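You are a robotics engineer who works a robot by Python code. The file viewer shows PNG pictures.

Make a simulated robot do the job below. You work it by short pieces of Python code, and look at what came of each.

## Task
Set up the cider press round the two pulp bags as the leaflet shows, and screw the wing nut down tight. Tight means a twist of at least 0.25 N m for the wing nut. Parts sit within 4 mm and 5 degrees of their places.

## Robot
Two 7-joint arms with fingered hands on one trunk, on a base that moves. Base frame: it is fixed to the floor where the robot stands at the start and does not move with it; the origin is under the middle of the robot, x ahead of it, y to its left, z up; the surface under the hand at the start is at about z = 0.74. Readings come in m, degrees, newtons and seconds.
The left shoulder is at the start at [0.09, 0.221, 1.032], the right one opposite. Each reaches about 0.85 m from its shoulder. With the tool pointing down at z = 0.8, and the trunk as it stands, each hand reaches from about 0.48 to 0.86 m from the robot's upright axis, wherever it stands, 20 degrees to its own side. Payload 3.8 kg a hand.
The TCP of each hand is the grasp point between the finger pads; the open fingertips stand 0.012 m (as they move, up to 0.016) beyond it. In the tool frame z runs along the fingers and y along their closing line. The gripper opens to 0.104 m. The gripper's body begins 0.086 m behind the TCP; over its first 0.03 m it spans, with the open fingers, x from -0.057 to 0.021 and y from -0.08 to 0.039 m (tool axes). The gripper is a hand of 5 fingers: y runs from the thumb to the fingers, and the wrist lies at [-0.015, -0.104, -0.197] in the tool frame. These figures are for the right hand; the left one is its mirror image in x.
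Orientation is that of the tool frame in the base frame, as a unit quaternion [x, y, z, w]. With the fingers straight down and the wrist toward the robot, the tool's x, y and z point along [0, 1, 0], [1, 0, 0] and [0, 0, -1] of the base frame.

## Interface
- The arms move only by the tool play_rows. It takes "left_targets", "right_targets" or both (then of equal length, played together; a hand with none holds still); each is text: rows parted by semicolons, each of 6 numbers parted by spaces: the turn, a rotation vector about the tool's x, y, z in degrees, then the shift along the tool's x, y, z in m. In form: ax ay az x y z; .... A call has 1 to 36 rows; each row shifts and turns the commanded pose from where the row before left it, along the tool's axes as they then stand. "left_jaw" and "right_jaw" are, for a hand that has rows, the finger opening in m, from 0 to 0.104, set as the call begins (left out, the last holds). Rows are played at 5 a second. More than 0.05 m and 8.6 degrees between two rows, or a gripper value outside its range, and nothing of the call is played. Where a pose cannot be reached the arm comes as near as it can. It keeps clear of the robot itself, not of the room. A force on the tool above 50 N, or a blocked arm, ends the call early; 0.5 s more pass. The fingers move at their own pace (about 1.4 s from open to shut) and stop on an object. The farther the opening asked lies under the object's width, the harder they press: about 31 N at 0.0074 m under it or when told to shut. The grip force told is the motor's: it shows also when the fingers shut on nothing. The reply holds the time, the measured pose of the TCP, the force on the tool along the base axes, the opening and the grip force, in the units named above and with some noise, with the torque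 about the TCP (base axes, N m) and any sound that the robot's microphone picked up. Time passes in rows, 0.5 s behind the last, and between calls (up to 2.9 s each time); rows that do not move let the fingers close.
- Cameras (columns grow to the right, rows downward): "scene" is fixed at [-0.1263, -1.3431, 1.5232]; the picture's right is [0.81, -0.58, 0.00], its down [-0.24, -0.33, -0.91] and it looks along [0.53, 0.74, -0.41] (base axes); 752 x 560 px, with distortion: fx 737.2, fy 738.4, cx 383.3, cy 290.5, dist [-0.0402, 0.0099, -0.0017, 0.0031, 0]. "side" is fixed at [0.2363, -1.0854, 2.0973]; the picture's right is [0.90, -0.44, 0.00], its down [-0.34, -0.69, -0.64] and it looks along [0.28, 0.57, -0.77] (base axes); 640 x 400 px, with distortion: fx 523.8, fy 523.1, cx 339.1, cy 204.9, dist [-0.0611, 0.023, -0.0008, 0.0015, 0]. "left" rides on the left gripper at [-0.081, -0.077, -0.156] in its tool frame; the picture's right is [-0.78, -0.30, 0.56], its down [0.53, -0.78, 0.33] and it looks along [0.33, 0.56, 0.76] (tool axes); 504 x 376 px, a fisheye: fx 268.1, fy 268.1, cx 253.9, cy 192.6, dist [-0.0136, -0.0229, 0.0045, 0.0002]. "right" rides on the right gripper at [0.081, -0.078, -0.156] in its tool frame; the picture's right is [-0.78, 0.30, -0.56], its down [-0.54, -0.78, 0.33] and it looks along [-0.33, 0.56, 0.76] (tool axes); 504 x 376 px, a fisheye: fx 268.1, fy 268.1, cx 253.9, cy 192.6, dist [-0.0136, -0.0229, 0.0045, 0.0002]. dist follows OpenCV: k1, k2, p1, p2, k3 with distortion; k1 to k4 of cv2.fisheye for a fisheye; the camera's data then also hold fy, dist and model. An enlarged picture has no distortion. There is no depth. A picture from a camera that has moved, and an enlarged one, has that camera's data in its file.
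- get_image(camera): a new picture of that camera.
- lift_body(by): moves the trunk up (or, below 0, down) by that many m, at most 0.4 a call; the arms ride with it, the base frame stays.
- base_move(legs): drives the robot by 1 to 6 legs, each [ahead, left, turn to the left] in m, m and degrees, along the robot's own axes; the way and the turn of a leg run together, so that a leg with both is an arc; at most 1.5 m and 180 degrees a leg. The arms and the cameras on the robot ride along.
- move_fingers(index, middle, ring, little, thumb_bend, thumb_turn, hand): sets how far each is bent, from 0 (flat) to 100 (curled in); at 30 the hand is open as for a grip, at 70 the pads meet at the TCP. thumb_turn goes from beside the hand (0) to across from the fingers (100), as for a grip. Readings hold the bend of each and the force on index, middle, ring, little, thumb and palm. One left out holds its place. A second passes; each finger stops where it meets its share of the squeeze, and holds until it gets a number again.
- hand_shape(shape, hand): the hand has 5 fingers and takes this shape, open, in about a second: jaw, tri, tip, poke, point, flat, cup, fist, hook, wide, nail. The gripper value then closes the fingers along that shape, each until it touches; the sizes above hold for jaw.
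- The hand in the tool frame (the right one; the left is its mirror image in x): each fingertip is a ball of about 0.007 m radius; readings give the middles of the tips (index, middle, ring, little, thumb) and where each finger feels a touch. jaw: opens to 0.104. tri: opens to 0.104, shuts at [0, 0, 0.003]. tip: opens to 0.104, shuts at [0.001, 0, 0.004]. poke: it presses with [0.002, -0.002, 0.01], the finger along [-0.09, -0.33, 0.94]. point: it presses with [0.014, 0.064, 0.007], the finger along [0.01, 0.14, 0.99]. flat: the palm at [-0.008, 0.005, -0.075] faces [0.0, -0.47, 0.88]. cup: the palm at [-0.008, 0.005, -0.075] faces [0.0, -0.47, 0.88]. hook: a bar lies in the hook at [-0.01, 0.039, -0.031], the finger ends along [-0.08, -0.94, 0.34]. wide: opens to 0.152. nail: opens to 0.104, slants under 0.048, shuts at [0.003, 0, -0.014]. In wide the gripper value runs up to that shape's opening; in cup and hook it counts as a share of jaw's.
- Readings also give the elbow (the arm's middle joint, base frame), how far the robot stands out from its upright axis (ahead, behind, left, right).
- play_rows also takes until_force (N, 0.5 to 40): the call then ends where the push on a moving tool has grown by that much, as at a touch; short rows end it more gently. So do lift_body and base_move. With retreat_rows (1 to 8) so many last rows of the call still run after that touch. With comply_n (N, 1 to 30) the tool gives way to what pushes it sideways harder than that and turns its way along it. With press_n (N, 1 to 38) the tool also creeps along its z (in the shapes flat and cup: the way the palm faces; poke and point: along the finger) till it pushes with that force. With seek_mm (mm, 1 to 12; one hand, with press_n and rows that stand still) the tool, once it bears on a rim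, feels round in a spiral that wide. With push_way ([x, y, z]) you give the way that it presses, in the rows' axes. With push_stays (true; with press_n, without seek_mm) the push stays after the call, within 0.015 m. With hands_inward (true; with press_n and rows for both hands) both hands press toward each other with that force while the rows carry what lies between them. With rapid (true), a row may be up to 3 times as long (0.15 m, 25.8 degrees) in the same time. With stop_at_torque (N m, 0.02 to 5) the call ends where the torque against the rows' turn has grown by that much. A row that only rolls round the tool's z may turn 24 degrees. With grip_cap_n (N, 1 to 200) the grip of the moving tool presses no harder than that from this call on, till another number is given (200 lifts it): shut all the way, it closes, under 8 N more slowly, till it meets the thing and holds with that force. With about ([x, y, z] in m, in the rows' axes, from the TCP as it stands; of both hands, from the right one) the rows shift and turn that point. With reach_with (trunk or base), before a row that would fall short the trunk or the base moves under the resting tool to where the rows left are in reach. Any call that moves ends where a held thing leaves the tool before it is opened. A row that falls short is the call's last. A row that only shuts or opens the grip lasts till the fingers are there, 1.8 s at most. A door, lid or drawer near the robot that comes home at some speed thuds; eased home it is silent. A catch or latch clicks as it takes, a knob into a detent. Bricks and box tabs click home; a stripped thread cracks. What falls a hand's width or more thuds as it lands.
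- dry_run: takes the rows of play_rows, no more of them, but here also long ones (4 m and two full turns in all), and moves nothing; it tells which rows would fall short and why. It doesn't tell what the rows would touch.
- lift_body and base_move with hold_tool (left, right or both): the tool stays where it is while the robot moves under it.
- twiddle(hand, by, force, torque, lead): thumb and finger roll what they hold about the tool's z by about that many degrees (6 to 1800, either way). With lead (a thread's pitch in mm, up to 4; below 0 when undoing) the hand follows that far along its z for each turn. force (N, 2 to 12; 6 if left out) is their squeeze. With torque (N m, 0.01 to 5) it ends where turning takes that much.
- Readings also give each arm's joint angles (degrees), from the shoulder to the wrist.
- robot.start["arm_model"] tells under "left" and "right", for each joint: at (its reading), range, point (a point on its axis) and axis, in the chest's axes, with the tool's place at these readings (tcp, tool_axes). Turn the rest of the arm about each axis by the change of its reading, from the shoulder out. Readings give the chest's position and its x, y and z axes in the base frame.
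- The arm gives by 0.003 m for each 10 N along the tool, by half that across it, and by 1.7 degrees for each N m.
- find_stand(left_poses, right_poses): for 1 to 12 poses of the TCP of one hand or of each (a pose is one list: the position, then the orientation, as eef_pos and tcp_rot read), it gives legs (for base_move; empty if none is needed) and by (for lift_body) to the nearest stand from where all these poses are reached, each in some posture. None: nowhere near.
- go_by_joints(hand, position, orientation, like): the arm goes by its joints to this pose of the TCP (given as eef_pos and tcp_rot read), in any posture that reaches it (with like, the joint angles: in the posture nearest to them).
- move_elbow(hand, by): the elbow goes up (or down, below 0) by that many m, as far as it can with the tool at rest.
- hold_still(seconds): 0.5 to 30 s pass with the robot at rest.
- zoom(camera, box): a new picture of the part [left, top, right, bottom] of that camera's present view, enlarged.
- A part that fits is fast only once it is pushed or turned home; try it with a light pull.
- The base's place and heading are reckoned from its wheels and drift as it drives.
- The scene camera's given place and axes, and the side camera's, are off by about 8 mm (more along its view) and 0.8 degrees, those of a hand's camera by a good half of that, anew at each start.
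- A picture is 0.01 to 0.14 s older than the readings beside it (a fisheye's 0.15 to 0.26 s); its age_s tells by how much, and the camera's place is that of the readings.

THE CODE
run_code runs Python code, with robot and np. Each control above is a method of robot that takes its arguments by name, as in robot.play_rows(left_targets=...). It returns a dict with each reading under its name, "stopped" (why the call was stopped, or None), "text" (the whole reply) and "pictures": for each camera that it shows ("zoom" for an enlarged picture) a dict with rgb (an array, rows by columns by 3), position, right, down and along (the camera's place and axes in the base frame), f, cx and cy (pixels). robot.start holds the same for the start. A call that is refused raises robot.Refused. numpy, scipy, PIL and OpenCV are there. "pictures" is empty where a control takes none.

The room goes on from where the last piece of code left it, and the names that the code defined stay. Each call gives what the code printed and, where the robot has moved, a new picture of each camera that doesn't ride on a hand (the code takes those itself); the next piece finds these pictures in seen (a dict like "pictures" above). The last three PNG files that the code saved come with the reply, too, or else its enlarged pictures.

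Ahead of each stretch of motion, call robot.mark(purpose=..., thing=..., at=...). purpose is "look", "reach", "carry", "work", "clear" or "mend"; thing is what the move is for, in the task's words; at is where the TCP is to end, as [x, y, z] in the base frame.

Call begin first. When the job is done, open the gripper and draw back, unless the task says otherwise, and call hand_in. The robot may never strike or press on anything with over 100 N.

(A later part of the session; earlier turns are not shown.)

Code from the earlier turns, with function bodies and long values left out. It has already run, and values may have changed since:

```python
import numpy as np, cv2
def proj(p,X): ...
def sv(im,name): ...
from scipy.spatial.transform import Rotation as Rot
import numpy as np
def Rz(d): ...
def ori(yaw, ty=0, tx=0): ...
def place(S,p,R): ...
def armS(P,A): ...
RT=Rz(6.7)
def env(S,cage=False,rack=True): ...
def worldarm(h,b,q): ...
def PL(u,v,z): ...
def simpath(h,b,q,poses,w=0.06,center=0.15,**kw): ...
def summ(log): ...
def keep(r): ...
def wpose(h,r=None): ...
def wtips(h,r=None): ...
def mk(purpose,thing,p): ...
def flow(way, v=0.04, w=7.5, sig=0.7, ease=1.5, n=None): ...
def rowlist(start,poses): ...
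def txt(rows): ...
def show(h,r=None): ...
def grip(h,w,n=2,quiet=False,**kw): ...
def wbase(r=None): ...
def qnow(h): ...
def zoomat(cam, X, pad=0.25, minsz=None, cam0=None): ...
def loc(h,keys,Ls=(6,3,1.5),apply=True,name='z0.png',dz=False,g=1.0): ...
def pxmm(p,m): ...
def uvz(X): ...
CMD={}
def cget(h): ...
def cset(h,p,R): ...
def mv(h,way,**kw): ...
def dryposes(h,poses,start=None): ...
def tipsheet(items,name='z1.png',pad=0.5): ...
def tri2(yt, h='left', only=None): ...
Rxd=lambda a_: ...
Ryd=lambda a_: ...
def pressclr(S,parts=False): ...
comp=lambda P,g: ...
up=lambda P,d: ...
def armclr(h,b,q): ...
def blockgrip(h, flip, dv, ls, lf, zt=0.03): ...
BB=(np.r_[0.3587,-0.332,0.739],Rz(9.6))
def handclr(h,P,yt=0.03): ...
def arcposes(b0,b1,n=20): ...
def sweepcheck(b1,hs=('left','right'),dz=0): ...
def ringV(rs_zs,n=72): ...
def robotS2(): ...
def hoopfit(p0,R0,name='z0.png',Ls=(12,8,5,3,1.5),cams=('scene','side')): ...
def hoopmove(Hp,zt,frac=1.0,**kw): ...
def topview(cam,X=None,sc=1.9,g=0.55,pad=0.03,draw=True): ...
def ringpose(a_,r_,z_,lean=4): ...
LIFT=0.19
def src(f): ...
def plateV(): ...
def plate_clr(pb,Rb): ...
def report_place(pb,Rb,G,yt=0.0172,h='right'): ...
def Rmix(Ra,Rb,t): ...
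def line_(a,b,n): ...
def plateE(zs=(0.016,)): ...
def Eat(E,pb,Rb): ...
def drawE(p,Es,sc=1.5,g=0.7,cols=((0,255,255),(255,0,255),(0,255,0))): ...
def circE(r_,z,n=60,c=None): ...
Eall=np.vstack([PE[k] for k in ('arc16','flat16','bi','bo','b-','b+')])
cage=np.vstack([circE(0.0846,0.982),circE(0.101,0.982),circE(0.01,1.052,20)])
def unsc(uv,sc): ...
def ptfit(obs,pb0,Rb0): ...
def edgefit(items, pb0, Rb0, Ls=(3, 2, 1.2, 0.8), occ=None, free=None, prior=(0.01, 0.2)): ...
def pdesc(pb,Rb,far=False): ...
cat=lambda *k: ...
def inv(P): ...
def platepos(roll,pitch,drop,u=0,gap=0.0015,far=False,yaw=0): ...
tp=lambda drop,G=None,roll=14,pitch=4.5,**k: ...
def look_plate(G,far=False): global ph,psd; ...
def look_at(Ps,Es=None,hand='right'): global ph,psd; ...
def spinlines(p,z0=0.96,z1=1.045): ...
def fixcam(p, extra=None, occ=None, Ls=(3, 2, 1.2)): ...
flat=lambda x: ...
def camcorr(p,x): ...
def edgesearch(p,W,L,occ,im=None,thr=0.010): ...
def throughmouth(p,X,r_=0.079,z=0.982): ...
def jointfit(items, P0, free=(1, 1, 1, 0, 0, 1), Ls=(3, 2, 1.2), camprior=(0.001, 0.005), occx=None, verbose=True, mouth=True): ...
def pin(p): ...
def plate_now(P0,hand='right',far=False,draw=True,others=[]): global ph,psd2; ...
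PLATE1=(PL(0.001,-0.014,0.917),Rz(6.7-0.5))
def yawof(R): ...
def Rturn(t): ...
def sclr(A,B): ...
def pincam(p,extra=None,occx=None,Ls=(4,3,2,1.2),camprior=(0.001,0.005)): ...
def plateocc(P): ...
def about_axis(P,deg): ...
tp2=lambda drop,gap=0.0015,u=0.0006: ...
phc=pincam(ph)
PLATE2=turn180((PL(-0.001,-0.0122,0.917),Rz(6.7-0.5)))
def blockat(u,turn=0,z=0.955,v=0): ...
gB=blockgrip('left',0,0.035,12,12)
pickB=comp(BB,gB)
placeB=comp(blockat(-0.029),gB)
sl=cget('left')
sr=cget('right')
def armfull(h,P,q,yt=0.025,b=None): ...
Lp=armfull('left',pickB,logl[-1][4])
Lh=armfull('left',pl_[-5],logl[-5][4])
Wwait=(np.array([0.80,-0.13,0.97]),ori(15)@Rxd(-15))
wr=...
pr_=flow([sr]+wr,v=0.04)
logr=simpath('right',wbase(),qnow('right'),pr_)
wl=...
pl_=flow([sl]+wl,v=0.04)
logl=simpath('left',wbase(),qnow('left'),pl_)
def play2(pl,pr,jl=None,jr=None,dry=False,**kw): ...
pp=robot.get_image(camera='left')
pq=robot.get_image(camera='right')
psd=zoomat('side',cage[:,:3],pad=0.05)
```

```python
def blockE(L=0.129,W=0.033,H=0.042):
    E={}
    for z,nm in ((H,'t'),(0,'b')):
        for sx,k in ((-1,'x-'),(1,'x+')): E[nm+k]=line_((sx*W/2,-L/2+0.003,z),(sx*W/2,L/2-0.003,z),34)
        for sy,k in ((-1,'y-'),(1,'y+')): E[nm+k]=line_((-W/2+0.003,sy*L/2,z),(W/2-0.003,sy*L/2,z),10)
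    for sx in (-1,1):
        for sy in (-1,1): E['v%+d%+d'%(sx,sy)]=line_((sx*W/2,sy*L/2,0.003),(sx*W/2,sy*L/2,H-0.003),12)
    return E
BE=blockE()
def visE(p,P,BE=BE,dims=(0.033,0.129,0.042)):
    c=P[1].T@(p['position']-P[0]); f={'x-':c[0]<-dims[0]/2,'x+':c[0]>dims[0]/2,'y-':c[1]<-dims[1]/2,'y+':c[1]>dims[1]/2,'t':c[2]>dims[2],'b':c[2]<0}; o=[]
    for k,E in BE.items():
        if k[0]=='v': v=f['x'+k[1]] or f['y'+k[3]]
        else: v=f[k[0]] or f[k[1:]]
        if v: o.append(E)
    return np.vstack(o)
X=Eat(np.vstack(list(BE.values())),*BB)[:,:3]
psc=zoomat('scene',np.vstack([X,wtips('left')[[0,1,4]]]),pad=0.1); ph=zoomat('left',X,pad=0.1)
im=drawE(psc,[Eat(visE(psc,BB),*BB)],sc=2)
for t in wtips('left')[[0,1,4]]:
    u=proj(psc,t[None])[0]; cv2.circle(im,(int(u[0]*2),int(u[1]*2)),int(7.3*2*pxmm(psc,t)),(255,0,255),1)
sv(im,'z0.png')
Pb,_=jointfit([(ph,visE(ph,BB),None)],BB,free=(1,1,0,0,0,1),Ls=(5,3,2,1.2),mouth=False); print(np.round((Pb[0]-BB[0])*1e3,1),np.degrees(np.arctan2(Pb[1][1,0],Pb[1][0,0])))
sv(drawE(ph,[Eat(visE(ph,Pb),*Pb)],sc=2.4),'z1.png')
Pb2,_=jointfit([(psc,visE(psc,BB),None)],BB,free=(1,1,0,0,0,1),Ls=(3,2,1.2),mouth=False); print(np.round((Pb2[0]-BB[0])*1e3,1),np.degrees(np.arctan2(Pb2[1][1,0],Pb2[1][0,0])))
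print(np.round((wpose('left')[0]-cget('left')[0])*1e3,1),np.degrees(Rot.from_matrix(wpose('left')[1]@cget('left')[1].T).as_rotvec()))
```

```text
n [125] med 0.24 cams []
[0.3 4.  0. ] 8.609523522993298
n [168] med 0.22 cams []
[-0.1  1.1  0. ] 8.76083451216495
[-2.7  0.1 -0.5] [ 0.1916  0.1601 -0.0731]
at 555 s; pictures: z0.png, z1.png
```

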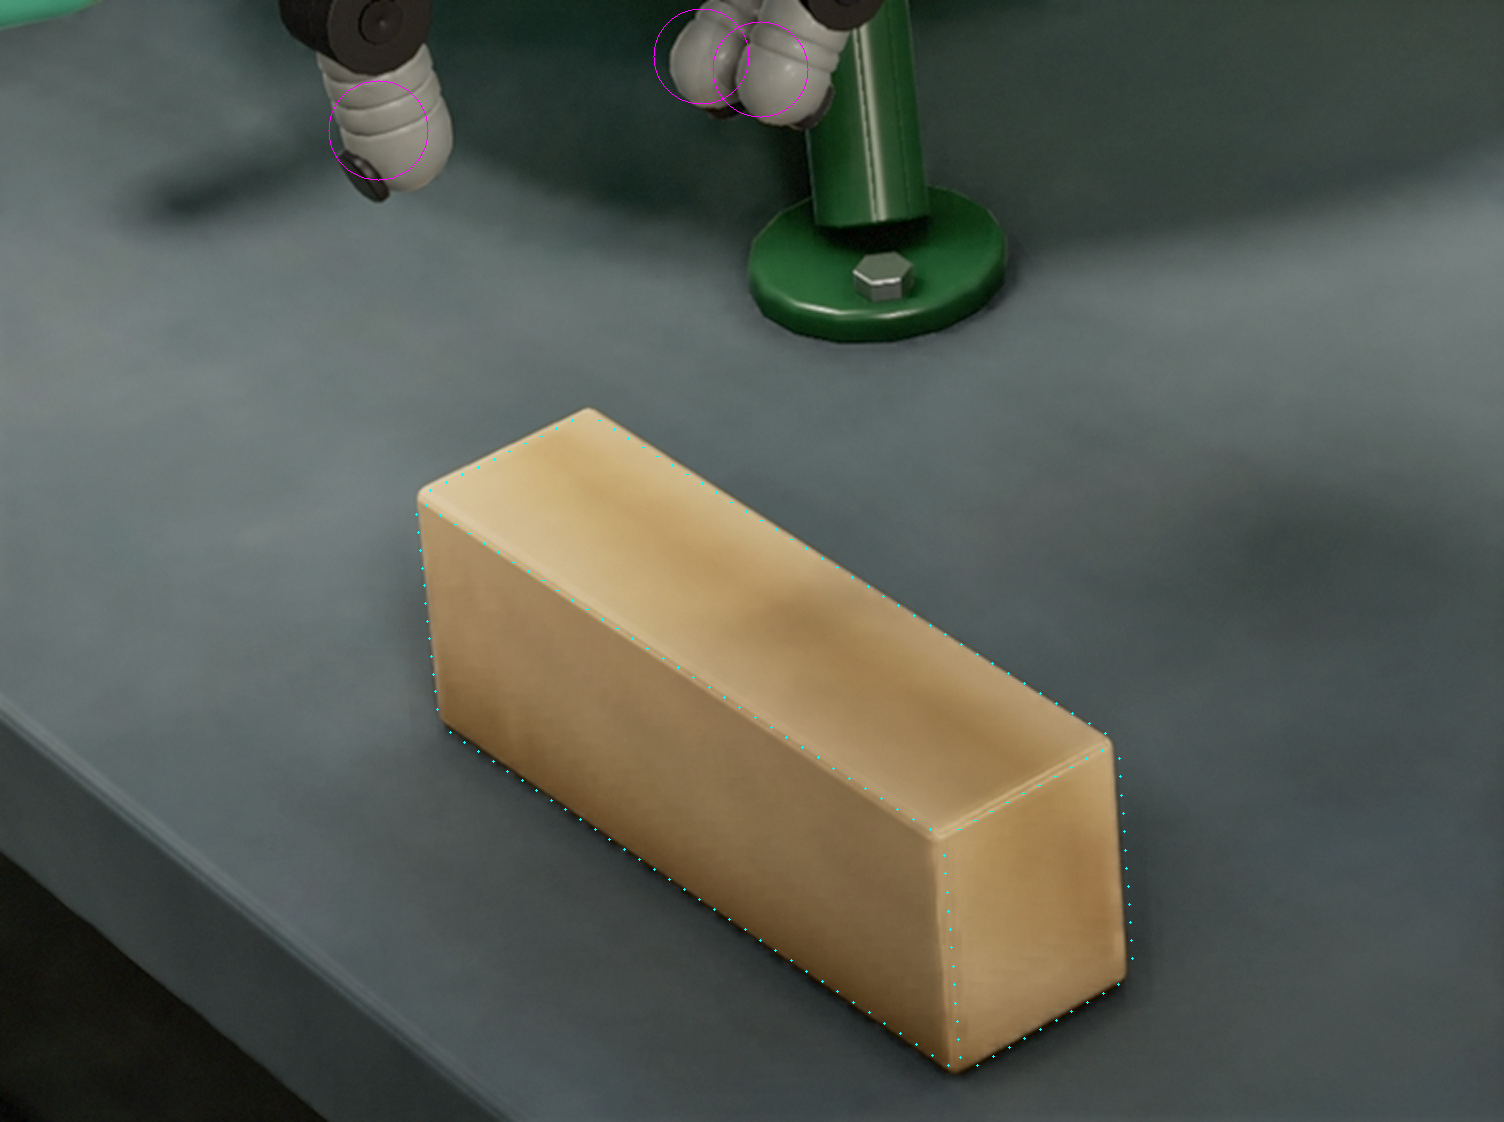

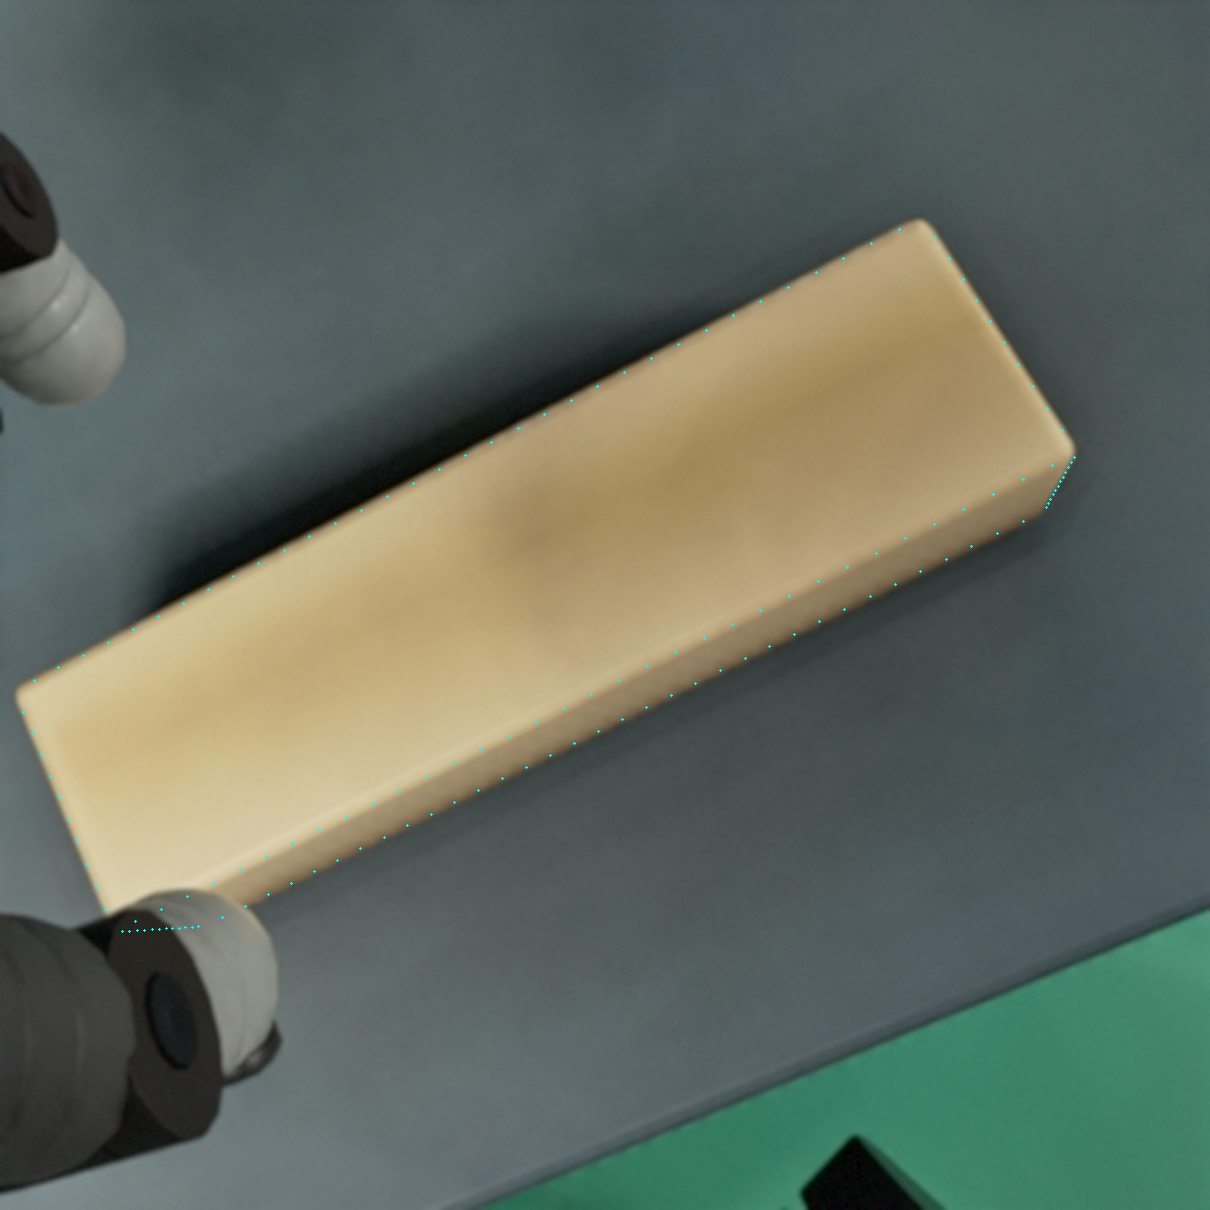

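```python
BB2=(BB[0]+[0.0011,0.0035,0],Rz(8.7)); pickB=comp(BB2,gB)
mk('reach','block',pickB[0])
r=mv('left',[(up(pickB,0.035)[0],pickB[1],0.014),(pickB[0],pickB[1],0.007)],fk=dict(v=0.018),until_force=4)
print((wtips('left')[[0,1,4]]-BB2[0])@BB2[1])
if max(r['left_finger forces'])<1.5 and not r['stopped']:
    r=grip('left',0.0,n=3,grip_cap_n=28)
    print((wtips('left')[[0,1,4]]-BB2[0])@BB2[1])
tipsheet([('scene','left',[0,1,4]),('left','left',[0,1,4])],pad=1.0)
```

```text
left t=559.2 stop: None p [ 0.3537 -0.2924  0.7727] yaw 6.5 z [-0.175 -0.231 -0.957] F [-0.1, -0.2, -0.6] M [-0.02, 0.0, 0.01] w 0.0448 g 0.1 [0.0, 0.0, 0.1, 0.0, 0.0, 0.0] q [69.0, 12.9, -94.0, 122.0, 33.2, -85.4, 91.5] 
   >> left joints allow a turn about the tool's z of: [240.0, -90.0]
   >> stops so far: 2
[[ 0.0285  0.0262  0.0257]
 [ 0.029   0.042   0.0212]
 [-0.0326  0.0366  0.0372]]
left t=560.8 stop: None p [ 0.3538 -0.2921  0.7728] yaw 6.5 z [-0.175 -0.231 -0.957] F [0.5, 0.6, 0.5] M [0.02, 0.0, 0.01] w 0.0261 g 28.1 [12.8, 14.0, 0.0, 0.0, 26.6, 0.0] q [69.0, 12.9, -94.0, 122.1, 33.2, -85.4, 91.5] 
   >> left_mean force: [0.07, 0.18, 0.12]
   >> left_touch: [[-0.0092, 0.0162, 0.0043], [0.0078, 0.0165, 0.0036], -, -, [-0.0002, -0.0191, 0.0025]]
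   >> right_mean force: [0.12, -0.11, -0.05]
   >> left joints allow a turn about the tool's z of: [240.0, -90.0]
   >> stops so far: 2
[[ 0.0179  0.027   0.0273]
 [ 0.0177  0.0434  0.0239]
 [-0.0235  0.0367  0.0357]]
scene left (561, 752, 3) [[453.0, 277.0], [417.0, 264.0], [301.0, 299.0]] px/mm 3.788662020673415
left left (504, 504, 3) [[270.0, 119.0], [198.0, 166.0], [307.0, 367.0]] px/mm 5.730143522577921
at 561 s; pictures: scene, side, z1.png
```

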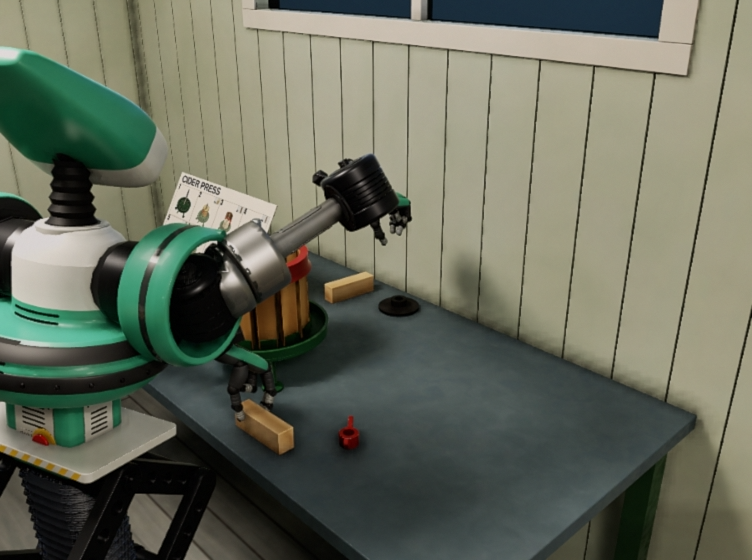

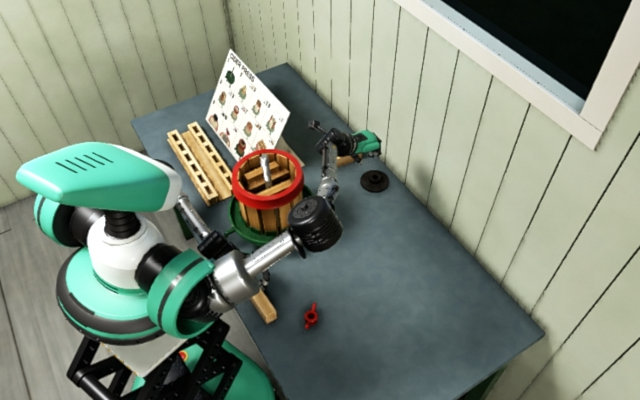

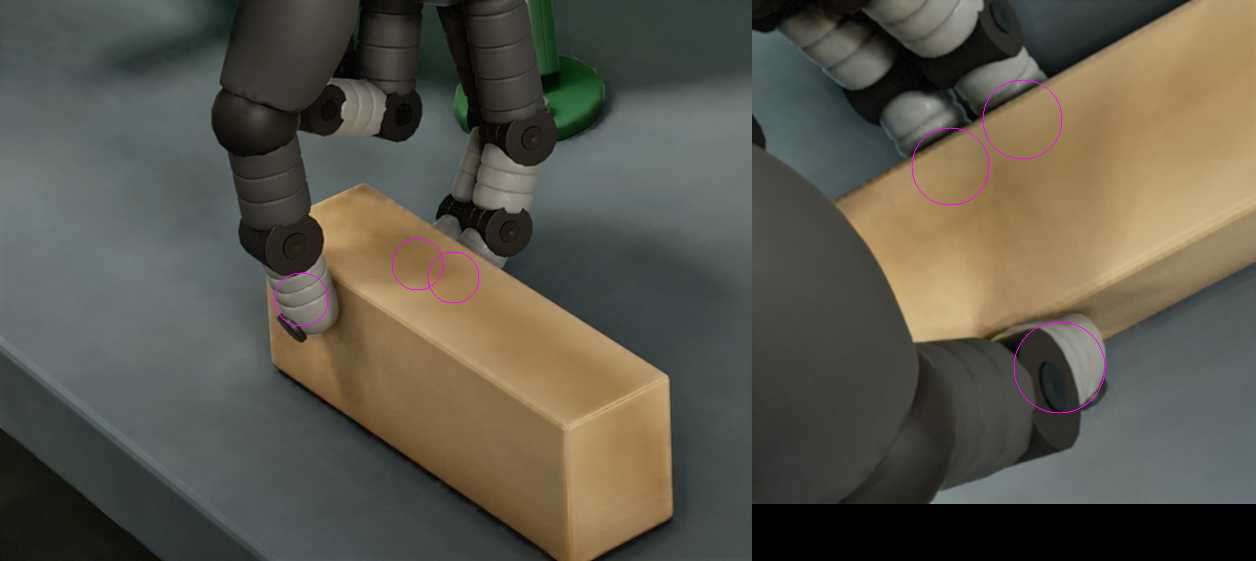

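```python
BKV=np.array([[x_,y_,z_] for x_ in (-0.0165,0.0165) for y_ in np.linspace(-0.0645,0.0645,27) for z_ in (0,0.014,0.028,0.042)]+[[x_,y_,z_] for x_ in (-0.008,0,0.008) for y_ in (-0.0645,0.0645) for z_ in (0,0.021,0.042)])
def blk_clr(P):
    X=BKV@P[1].T+P[0]; return pressclr(np.c_[X,np.zeros(len(X))])
s=cget('left'); hovB=comp((PL(-0.036,0,1.008),RT),gB)
way=[(s[0]+[0,0,0.025],s[1],0.012),(np.array([0.335,-0.255,0.89]),s[1]),(np.array([0.335,-0.15,1.03]),Rmix(s[1],hovB[1],0.5)),(hovB[0]+RT@[-0.06,-0.025,0.02],hovB[1]),(hovB[0]+RT@[-0.012,0,0.005],hovB[1],0.015),hovB]
ps_=flow([s]+way,v=0.035); log=simpath('left',wbase(),qnow('left'),ps_); print(len(ps_),summ(log))
RA=armfull('right',wpose('right'),qnow('right'))
for P,l_ in zip(ps_,log):
    Pb=comp(P,inv(gB)); X=BKV@Pb[1].T+Pb[0]; Xs=np.c_[X,np.zeros(len(X))]
    print(np.round(P[0],3),round(min(blk_clr(Pb).values()),3),round(env(Xs,rack=False)['base'],3),round(min(pressclr(place(tri2(0.021,'left'),*P)).values()),3),'right',round(sclr(np.vstack([armfull('left',P,l_[4]),Xs]),RA),3),np.round(armclr('left',np.r_[wbase(),LIFT],l_[4])[1],3),round(l_[1]))
print(dryposes('left',ps_+[placeB]))
```

```text
19 err 0.000 marg 6 clear rack 0.080 @1/19 end [ 97.  37. -62. 105.  83. -90.  48.]
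[ 0.355 -0.293  0.777] 0.134 0.092 0.084 right 0.122 0.101 22
[ 0.355 -0.293  0.788] 0.134 0.092 0.084 right 0.114 0.1 21
[ 0.353 -0.289  0.806] 0.132 0.09 0.082 right 0.103 0.1 19
[ 0.347 -0.278  0.833] 0.127 0.086 0.078 right 0.092 0.103 15
[ 0.341 -0.265  0.864] 0.122 0.08 0.067 right 0.087 0.112 11
[ 0.336 -0.25   0.894] 0.115 0.078 0.057 right 0.091 0.124 9
[ 0.335 -0.231  0.922] 0.095 0.083 0.047 right 0.105 0.139 7
[ 0.335 -0.21   0.949] 0.08 0.097 0.045 right 0.126 0.159 6
[ 0.335 -0.19   0.977] 0.07 0.118 0.037 right 0.15 0.181 6
[ 0.336 -0.169  1.004] 0.06 0.141 0.041 right 0.175 0.205 7
[ 0.342 -0.148  1.027] 0.048 0.162 0.043 right 0.195 0.224 10
[ 0.36  -0.125  1.041] 0.035 0.175 0.046 right 0.198 0.232 14
[ 0.383 -0.102  1.051] 0.035 0.185 0.051 right 0.184 0.232 18
[ 0.403 -0.082  1.058] 0.041 0.192 0.042 right 0.168 0.229 19
[ 0.418 -0.07   1.058] 0.041 0.192 0.034 right 0.155 0.224 21
[ 0.43  -0.062  1.054] 0.038 0.188 0.027 right 0.144 0.217 22
[ 0.442 -0.054  1.05 ] 0.032 0.184 0.018 right 0.133 0.209 23
[ 0.457 -0.047  1.044] 0.016 0.179 0.011 right 0.12 0.198 25
[ 0.464 -0.045  1.042] 0.01 0.176 0.01 right 0.114 0.193 25
(20, ['every row is in reach'])
at 561 s; pictures: scene, side
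```

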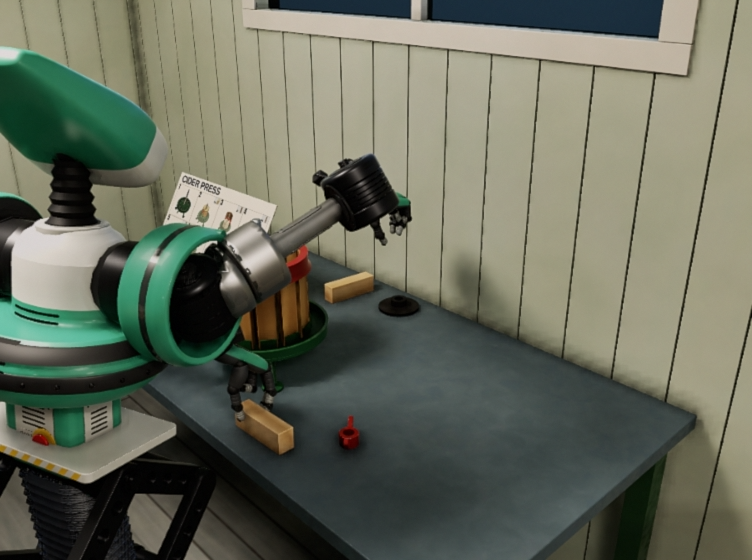

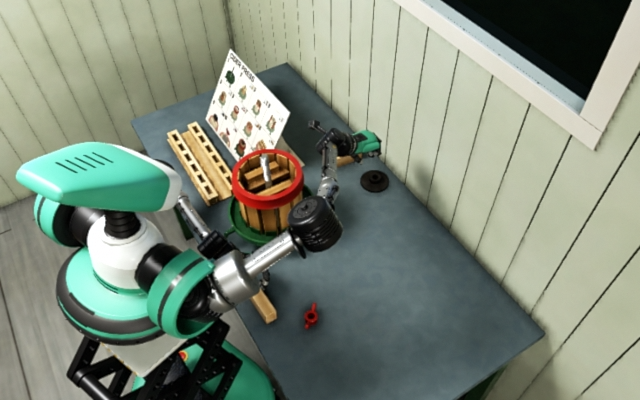

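```python
mk('carry','block',hovB[0])
r=mv('left',way,fk=dict(v=0.035))
Pb=comp(cget('left'),inv(gB)); XA=Eat(np.vstack(list(BE.values())),*Pb)[:,:3]
def three(h,Pb,scs=(2.2,2.4,1.6),g=0.65):
    global ph,phc,psd,psc
    XA=Eat(np.vstack(list(BE.values())),*Pb)[:,:3]
    ph=zoomat(h,np.vstack([XA,cage[:,:3]]),pad=0.02); psd=zoomat('side',np.vstack([XA,cage[:,:3]]),pad=0.05); psc=zoomat('scene',np.vstack([XA,cage[120:,:3]]),pad=0.15)
    oc=np.array([[*(Pb[0]+Pb[1]@[0,y_,z_]),0.022] for y_ in np.arange(-0.055,0.056,0.01) for z_ in (0.012,0.03)])
    phc=pincam(ph,occx=oc)
    for i,(p,sc) in enumerate(zip((phc,psd,psc),scs)): sv(drawE(p,[Eat(visE(p,Pb),*Pb),cage],sc=sc,g=g),'z%d.png'%i)
three('left',Pb)
```

```text
left t=565.0 stop: None p [ 0.4652 -0.0444  1.0413] yaw 4.5 z [-0.181 -0.229 -0.956] F [0.6, -0.1, -0.8] M [0.02, -0.01, 0.01] w 0.0241 g 27.8 [13.2, 14.4, 0.0, 0.1, 27.4, 0.1] q [92.1, 34.1, -55.9, 105.4, 79.6, -94.3, 47.7] 
   >> left_touch: [[-0.0089, 0.0161, 0.0038], [0.0082, 0.0166, 0.0034], -, -, [-0.0013, -0.0191, 0.0016]]
   >> left joints allow a turn about the tool's z of: [120.0, -130.0]
   >> stops so far: 2
pin 64 [ 0.07 -2.35 -0.22 -0.72  0.06 -0.05] med 0.23
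at 565 s; pictures: scene, side, z0.png, z1.png, z2.png
```

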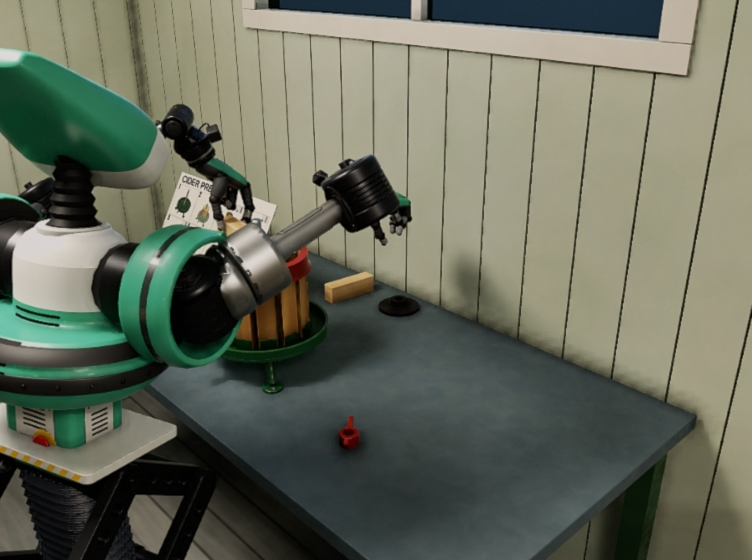

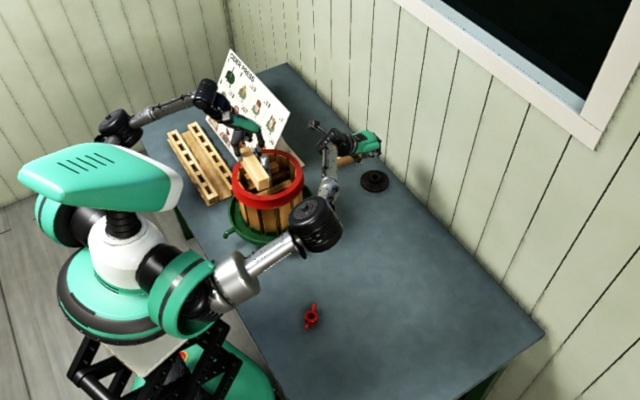

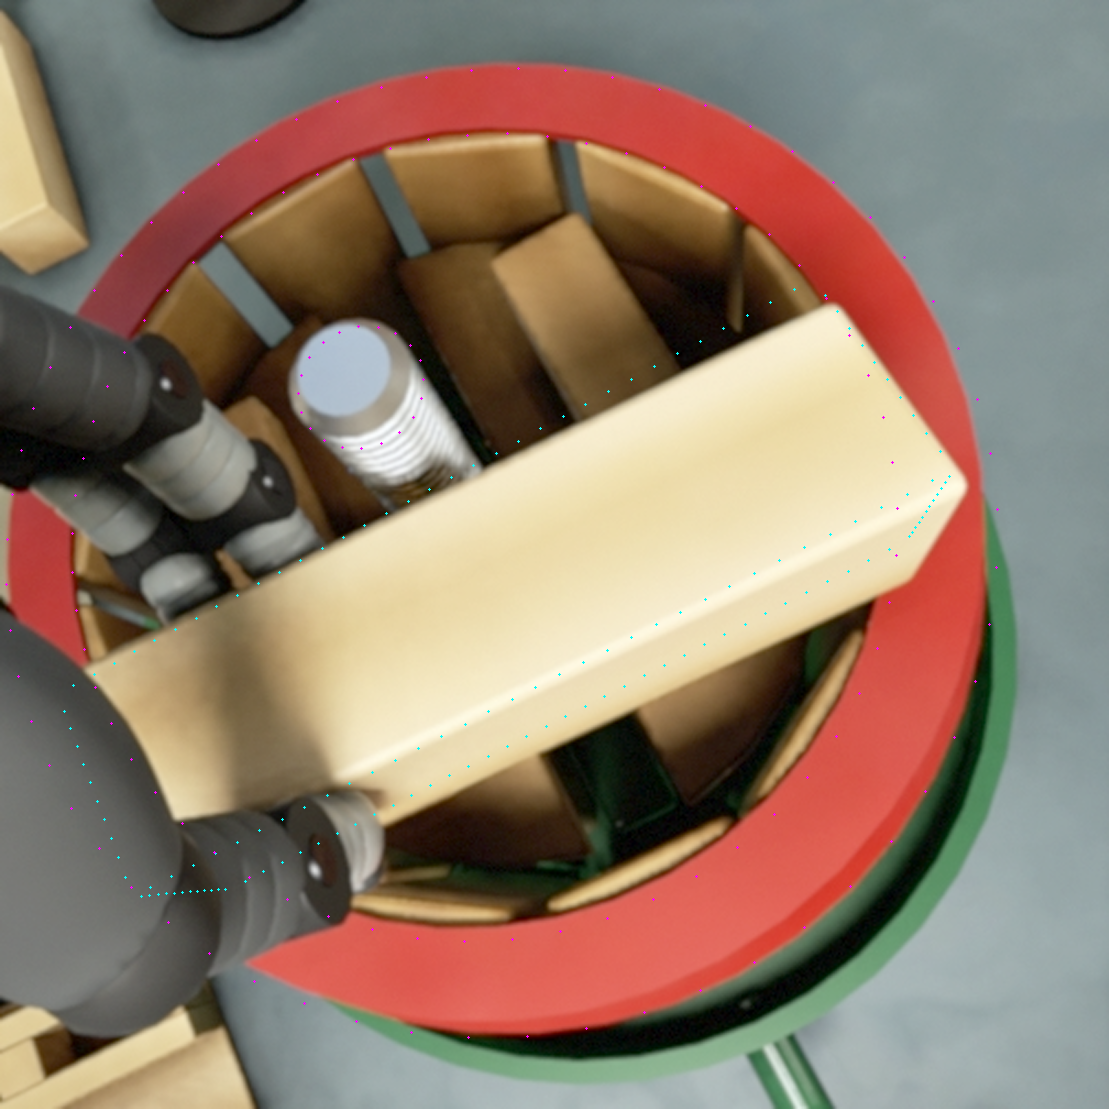

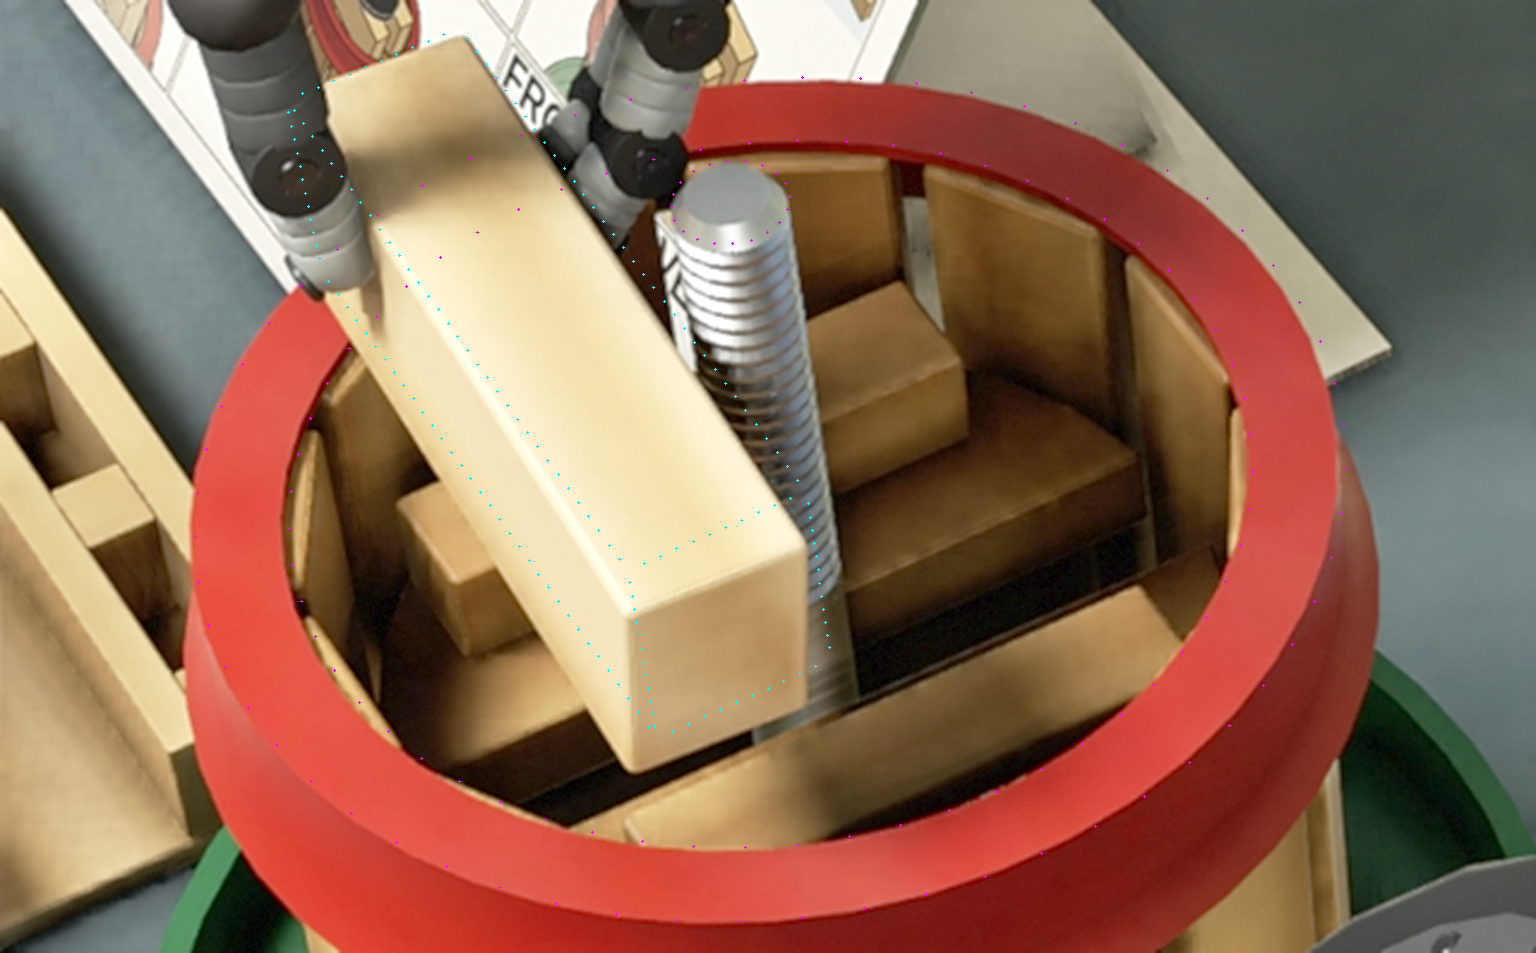

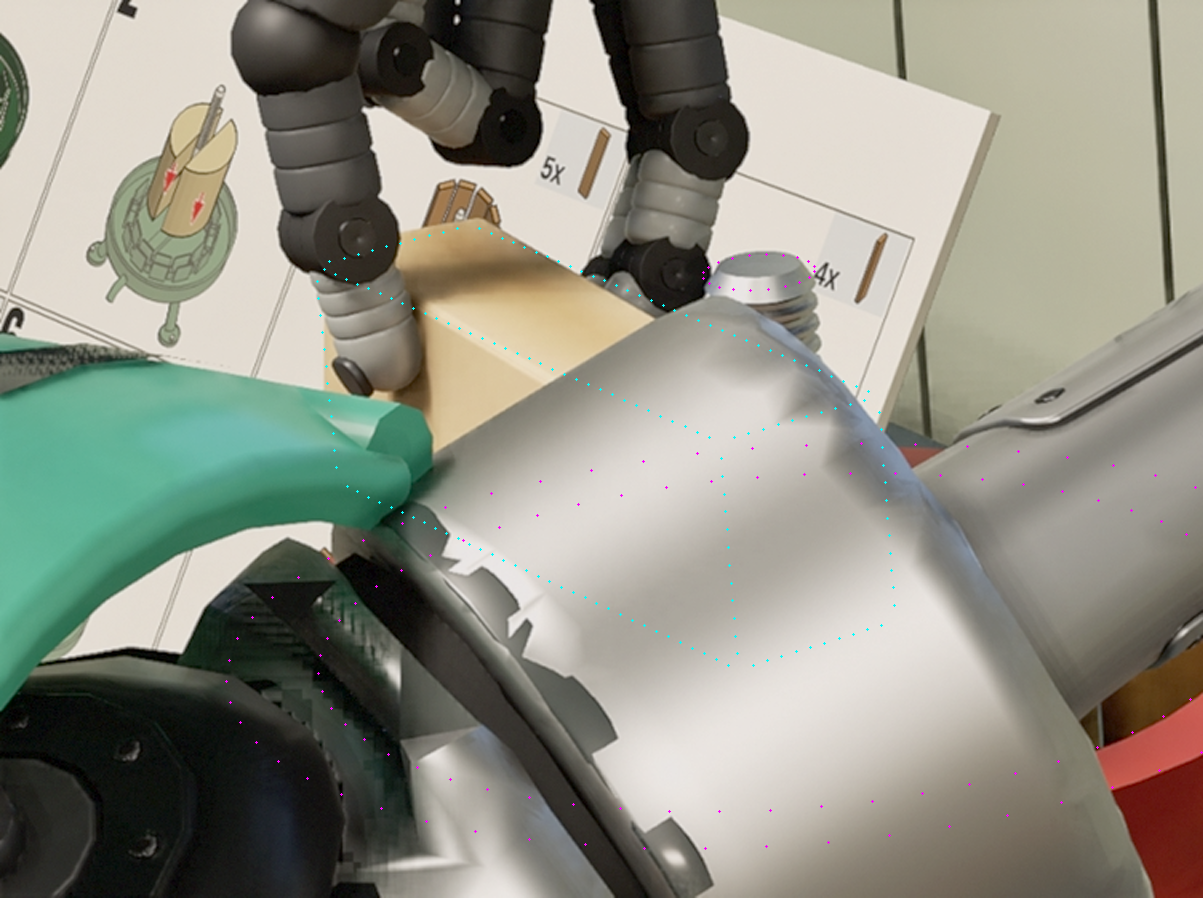

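```python
def bdesc(P):
    M=RT.T@P[1]
    if M[0,0]<0: M=M@Rz(180)
    return 'uvz %s yaw %.2f  +v end up %.2f  +u side up %.2f'%(np.round(uvz(P[0])*1e3,1),np.degrees(np.arctan2(-M[0,1],M[1,1])),np.degrees(np.arcsin(M[2,1])),np.degrees(np.arcsin(M[2,0])))
def blockocc(Pb): return np.array([[*(Pb[0]+Pb[1]@[x_,y_,z_]),0.012] for y_ in np.arange(-0.06,0.061,0.008) for z_ in (0.007,0.021,0.035) for x_ in (-0.009,0.009)])
cn=lambda sx,sy,t: (sx*0.016,sy*0.064,0.0415 if t else 0.0005)
of=[(psd,cn(1,1,1),unsc((466,36),2.4)),(psd,cn(-1,1,1),unsc((325,82),2.4)),(psd,cn(-1,-1,1),unsc((628,615),2.4)),(psd,cn(1,-1,1),unsc((806,543),2.4)),(psd,cn(-1,-1,0),unsc((634,775),2.4)),(psd,cn(1,-1,0),unsc((806,706),2.4)),(psc,cn(1,1,1),unsc((480,218),1.6))]
Pf,rs=ptfit(of,*Pb); print('fixed',bdesc(Pf),rs.tolist())
phc=pincam(ph,occx=blockocc(Pf),Ls=(6,4,3,2,1.2),camprior=(0.002,0.008))
oh=[(phc,cn(1,-1,1),unsc((835,302),2.2)),(phc,cn(-1,-1,1),unsc((968,483),2.2)),(phc,cn(1,1,1),unsc((86,668),2.2)),(phc,cn(-1,-1,0),unsc((912,580),2.2))]
Pf,rs=ptfit(oh,*Pb); print('hand',bdesc(Pf),rs.tolist())
Pf,rs=ptfit(oh+of,*Pb); print('all',bdesc(Pf),rs.tolist())
Pe,cs_=jointfit([(phc,visE(phc,Pf),None),(psd,visE(psd,Pf),None),(psc,visE(psc,Pf),None)],Pf,free=(1,)*6,Ls=(2,1.2),mouth=False); print('edges',bdesc(Pe))
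sv(drawE(phc,[Eat(visE(phc,Pe),*Pe),pin(phc),np.vstack([Eat(Eall,*PLATE1),Eat(Eall,*PLATE2)])],sc=2.2),'z0.png'); sv(drawE(psd,[Eat(visE(psd,Pe),*Pe),cage],sc=2.4),'z1.png')
```

```text
fixed uvz [ -38.8    1.3 1005.3] yaw -1.77  +v end up 5.57  +u side up -4.21 [[1.8, -0.7], [-3.4, 1.3], [0.5, -0.1], [0.1, 1.2], [-0.2, -1.4], [-0.3, -0.6], [1.6, 0.3]]
pin 94 [-2.81 -4.38  2.46 -0.42  0.06 -0.05] med 0.20
hand uvz [ -42.6   -0.9 1007.1] yaw -1.62  +v end up 5.57  +u side up -5.89 [[0.4, 1.1], [-0.2, -0.5], [-0.4, -0.0], [0.3, -0.6]]
all uvz [ -40.7   -1.2 1007.3] yaw -1.93  +v end up 5.00  +u side up -4.55 [[0.1, -0.1], [-0.8, -1.2], [-1.0, -1.4], [-0.5, -2.2], [1.2, 0.1], [-4.1, 1.9], [-0.5, 0.1], [-0.8, 1.5], [-1.3, -0.7], [-1.2, 0.2], [1.4, -0.1]]
n [72, 141, 0] med 0.22 cams []
edges uvz [ -41.2   -1.1 1007.4] yaw -0.93  +v end up 5.18  +u side up -4.03
at 565 s; pictures: z0.png, z1.png
```

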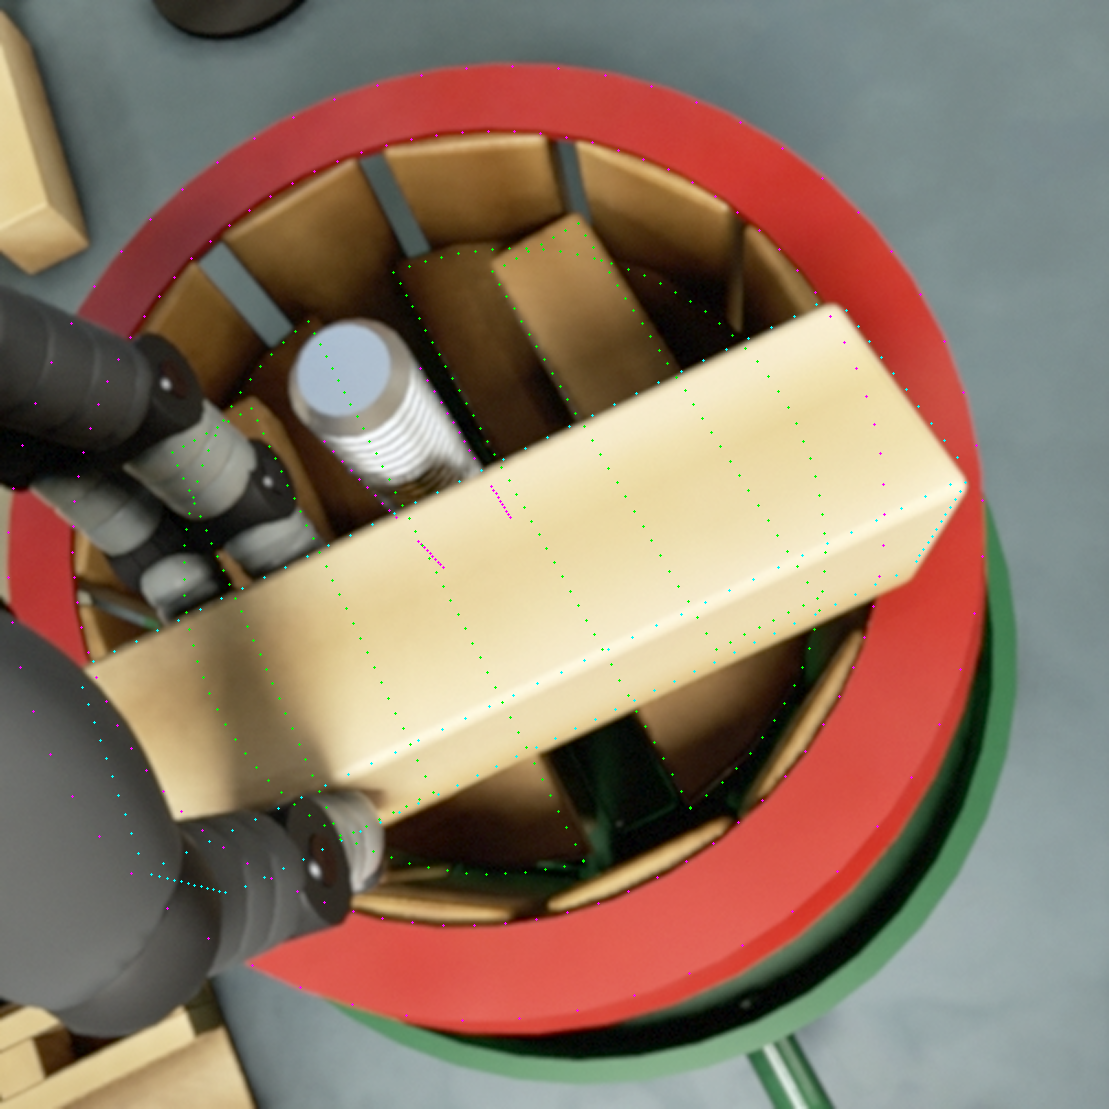

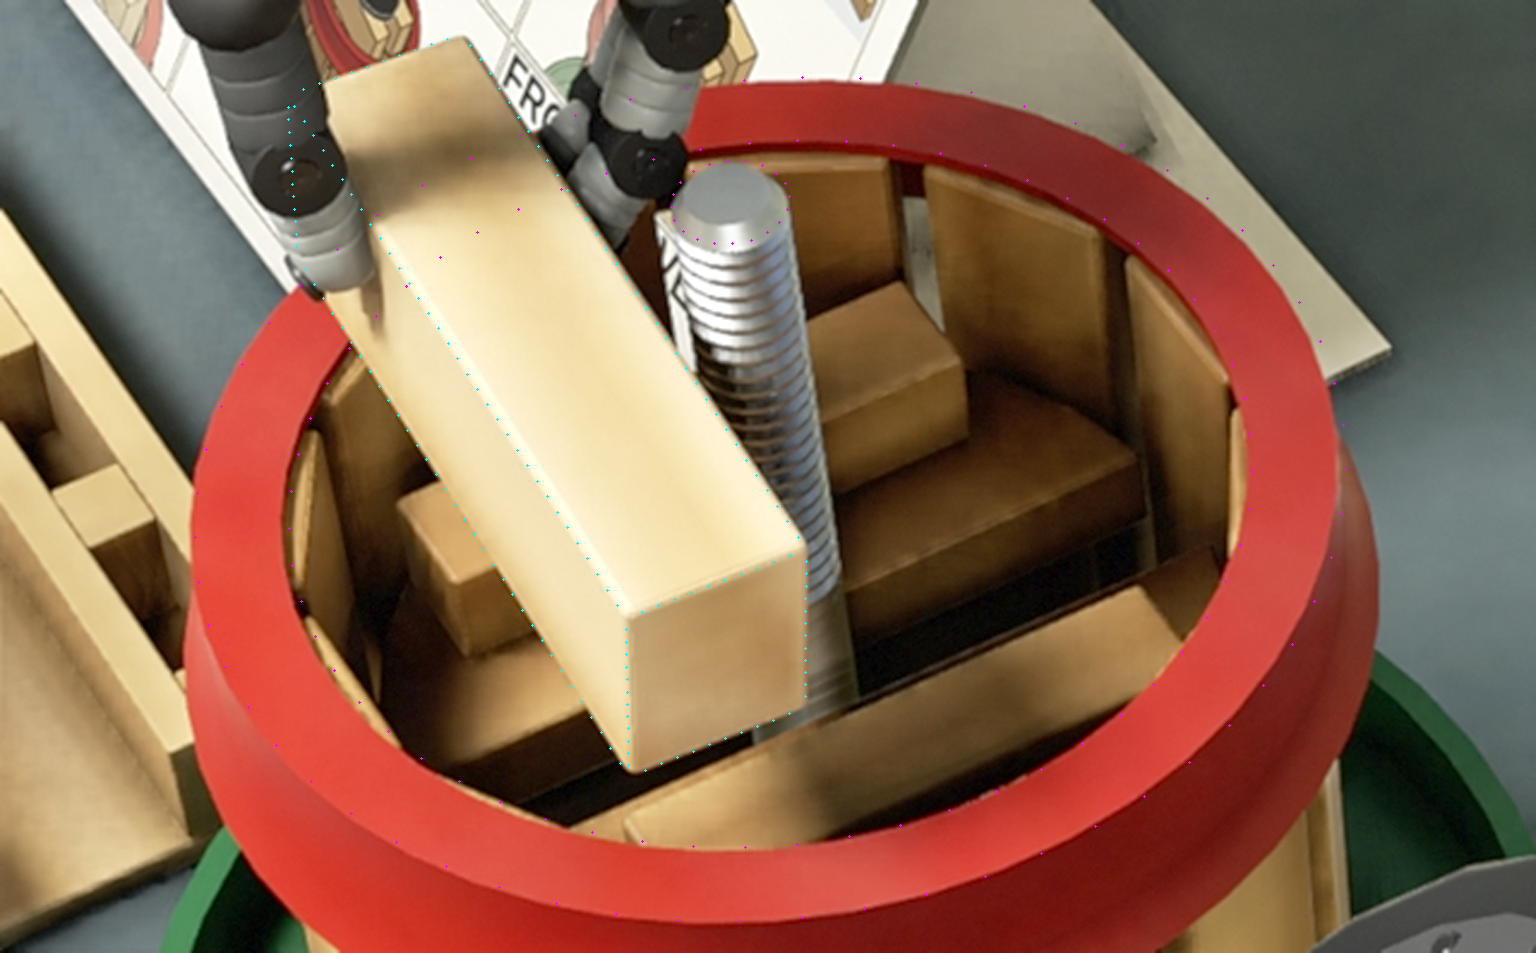

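```python
Pe=(Pe[0]+RT@[-0.0002,0.0003,-0.0004],Pe[1])
GB=comp(inv(Pe),cget('left')); print(GB[0],gB[0])
def blockpos(u,drop,pitch=0,roll=0,yaw=0,v=0):
    R_=Rz(yaw)@Rxd(pitch)@Ryd(-roll); c=np.array([u,v,0])-R_@[0,0,0.012]; c[2]=0.955+drop+0.0555*abs(np.sin(np.radians(pitch)))
    return PL(*c),RT@R_
def rep_block(Pb,G,h,yt,off=(0,0,0)):
    P=comp(Pb,G); P=(P[0]+off,P[1]); out={}
    for k_,s_ in tri2(yt,h,'parts').items():
        c_=pressclr(place(s_,*P)); k2=min(c_,key=c_.get)
        if c_[k2]<0.012: out[k_]=(k2,round(c_[k2]*1e3,1))
    return {k_:round(v_*1e3,1) for k_,v_ in blk_clr(Pb).items()},out
for u_ in (-0.028,-0.029,-0.030):
    print(u_,rep_block(blockpos(u_,0,1),GB,'left',0.027,(-0.002,-0.003,0)))
T=comp(blockpos(-0.029,0.030,1),GB); print(np.round((T[0]-cget('left')[0])@RT*1e3,1),dryposes('left',[T,comp(blockpos(-0.029,0,1),GB)]))
mk('carry','block',comp(blockpos(-0.029,0,1),GB)[0])
r=mv('left',[up(T,0.008),T],fk=dict(v=0.005,w=2))
Pb=comp(cget('left'),inv(GB))
def blocklook(h,Pb,Ls=(3,2,1.2),others=()):
    global ph,phc,psd,psc
    XA=Eat(np.vstack(list(BE.values())),*Pb)[:,:3]
    ph=zoomat(h,np.vstack([XA,cage[:,:3]]),pad=0.02); psd=zoomat('side',np.vstack([XA,cage[:,:3]]),pad=0.05); psc=zoomat('scene',XA,pad=0.15)
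    oc=np.vstack([blockocc(P_) for P_ in (Pb,)+tuple(others)])
    phc=pincam(ph,occx=oc,Ls=(6,4,3,2,1.2),camprior=(0.002,0.008))
    Pe,cs_=jointfit([(p,visE(p,Pb),None) for p in (phc,psd,psc)],Pb,free=(1,)*6,Ls=Ls,occx=np.vstack([blockocc(P_) for P_ in others]) if others else None); print('plan ',bdesc(Pb)); print('edges',bdesc(Pe),{k_:round(v_*1e3,1) for k_,v_ in blk_clr(Pe).items()})
    sv(drawE(phc,[Eat(visE(phc,Pe),*Pe),pin(phc)],sc=2.2),'z0.png'); sv(drawE(psd,[Eat(visE(psd,Pe),*Pe),cage],sc=2.4),'z1.png'); return Pe
Pe=blocklook('left',Pb)
```

```text
[0.0034 0.0397 0.0317] [0.0008 0.0358 0.0338]
-0.028 ({'spin': 1.5, 'stave': 2.4, 'hoop': 6.0}, {'index': ('spin', 8.1), 'thumb': ('stave', 10.2)})
-0.029 ({'spin': 2.5, 'stave': 1.9, 'hoop': 5.5}, {'index': ('spin', 8.1), 'thumb': ('stave', 9.5)})
-0.03 ({'spin': 3.5, 'stave': 1.4, 'hoop': 4.9}, {'index': ('spin', 8.2), 'thumb': ('stave', 8.8)})
[  9.6   3.5 -23.5] (2, ['every row is in reach'])
left t=566.8 stop: None p [ 0.4739 -0.0403  1.0182] yaw 4.1 z [-0.101 -0.29  -0.952] F [-0.2, 0.1, -0.2] M [0.07, 0.02, 0.01] w 0.024 g 28.1 [13.2, 14.4, 0.1, 0.1, 27.5, 0.0] q [86.4, 38.4, -55.8, 108.8, 77.0, -85.5, 47.0] 
   >> left_touch: [[-0.0098, 0.016, 0.0034], [0.0077, 0.0166, 0.004], -, -, [-0.0004, -0.019, 0.0014]]
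   >> left joints allow a turn about the tool's z of: [130.0, -140.0]
   >> stops so far: 2
pin 100 [-1.56 -1.8   3.02 -0.24 -0.02 -0.06] med 0.19
n [77, 137, 0] med 0.24 cams []
plan  uvz [-29.    0.2 986. ] yaw 0.00  +v end up 1.00  +u side up 0.00
edges uvz [-28.    1.5 985. ] yaw -0.25  +v end up 1.42  +u side up 0.16 {'spin': 1.6, 'stave': 5.8, 'hoop': 6.5}
at 567 s; pictures: scene, side, z0.png, z1.png
```

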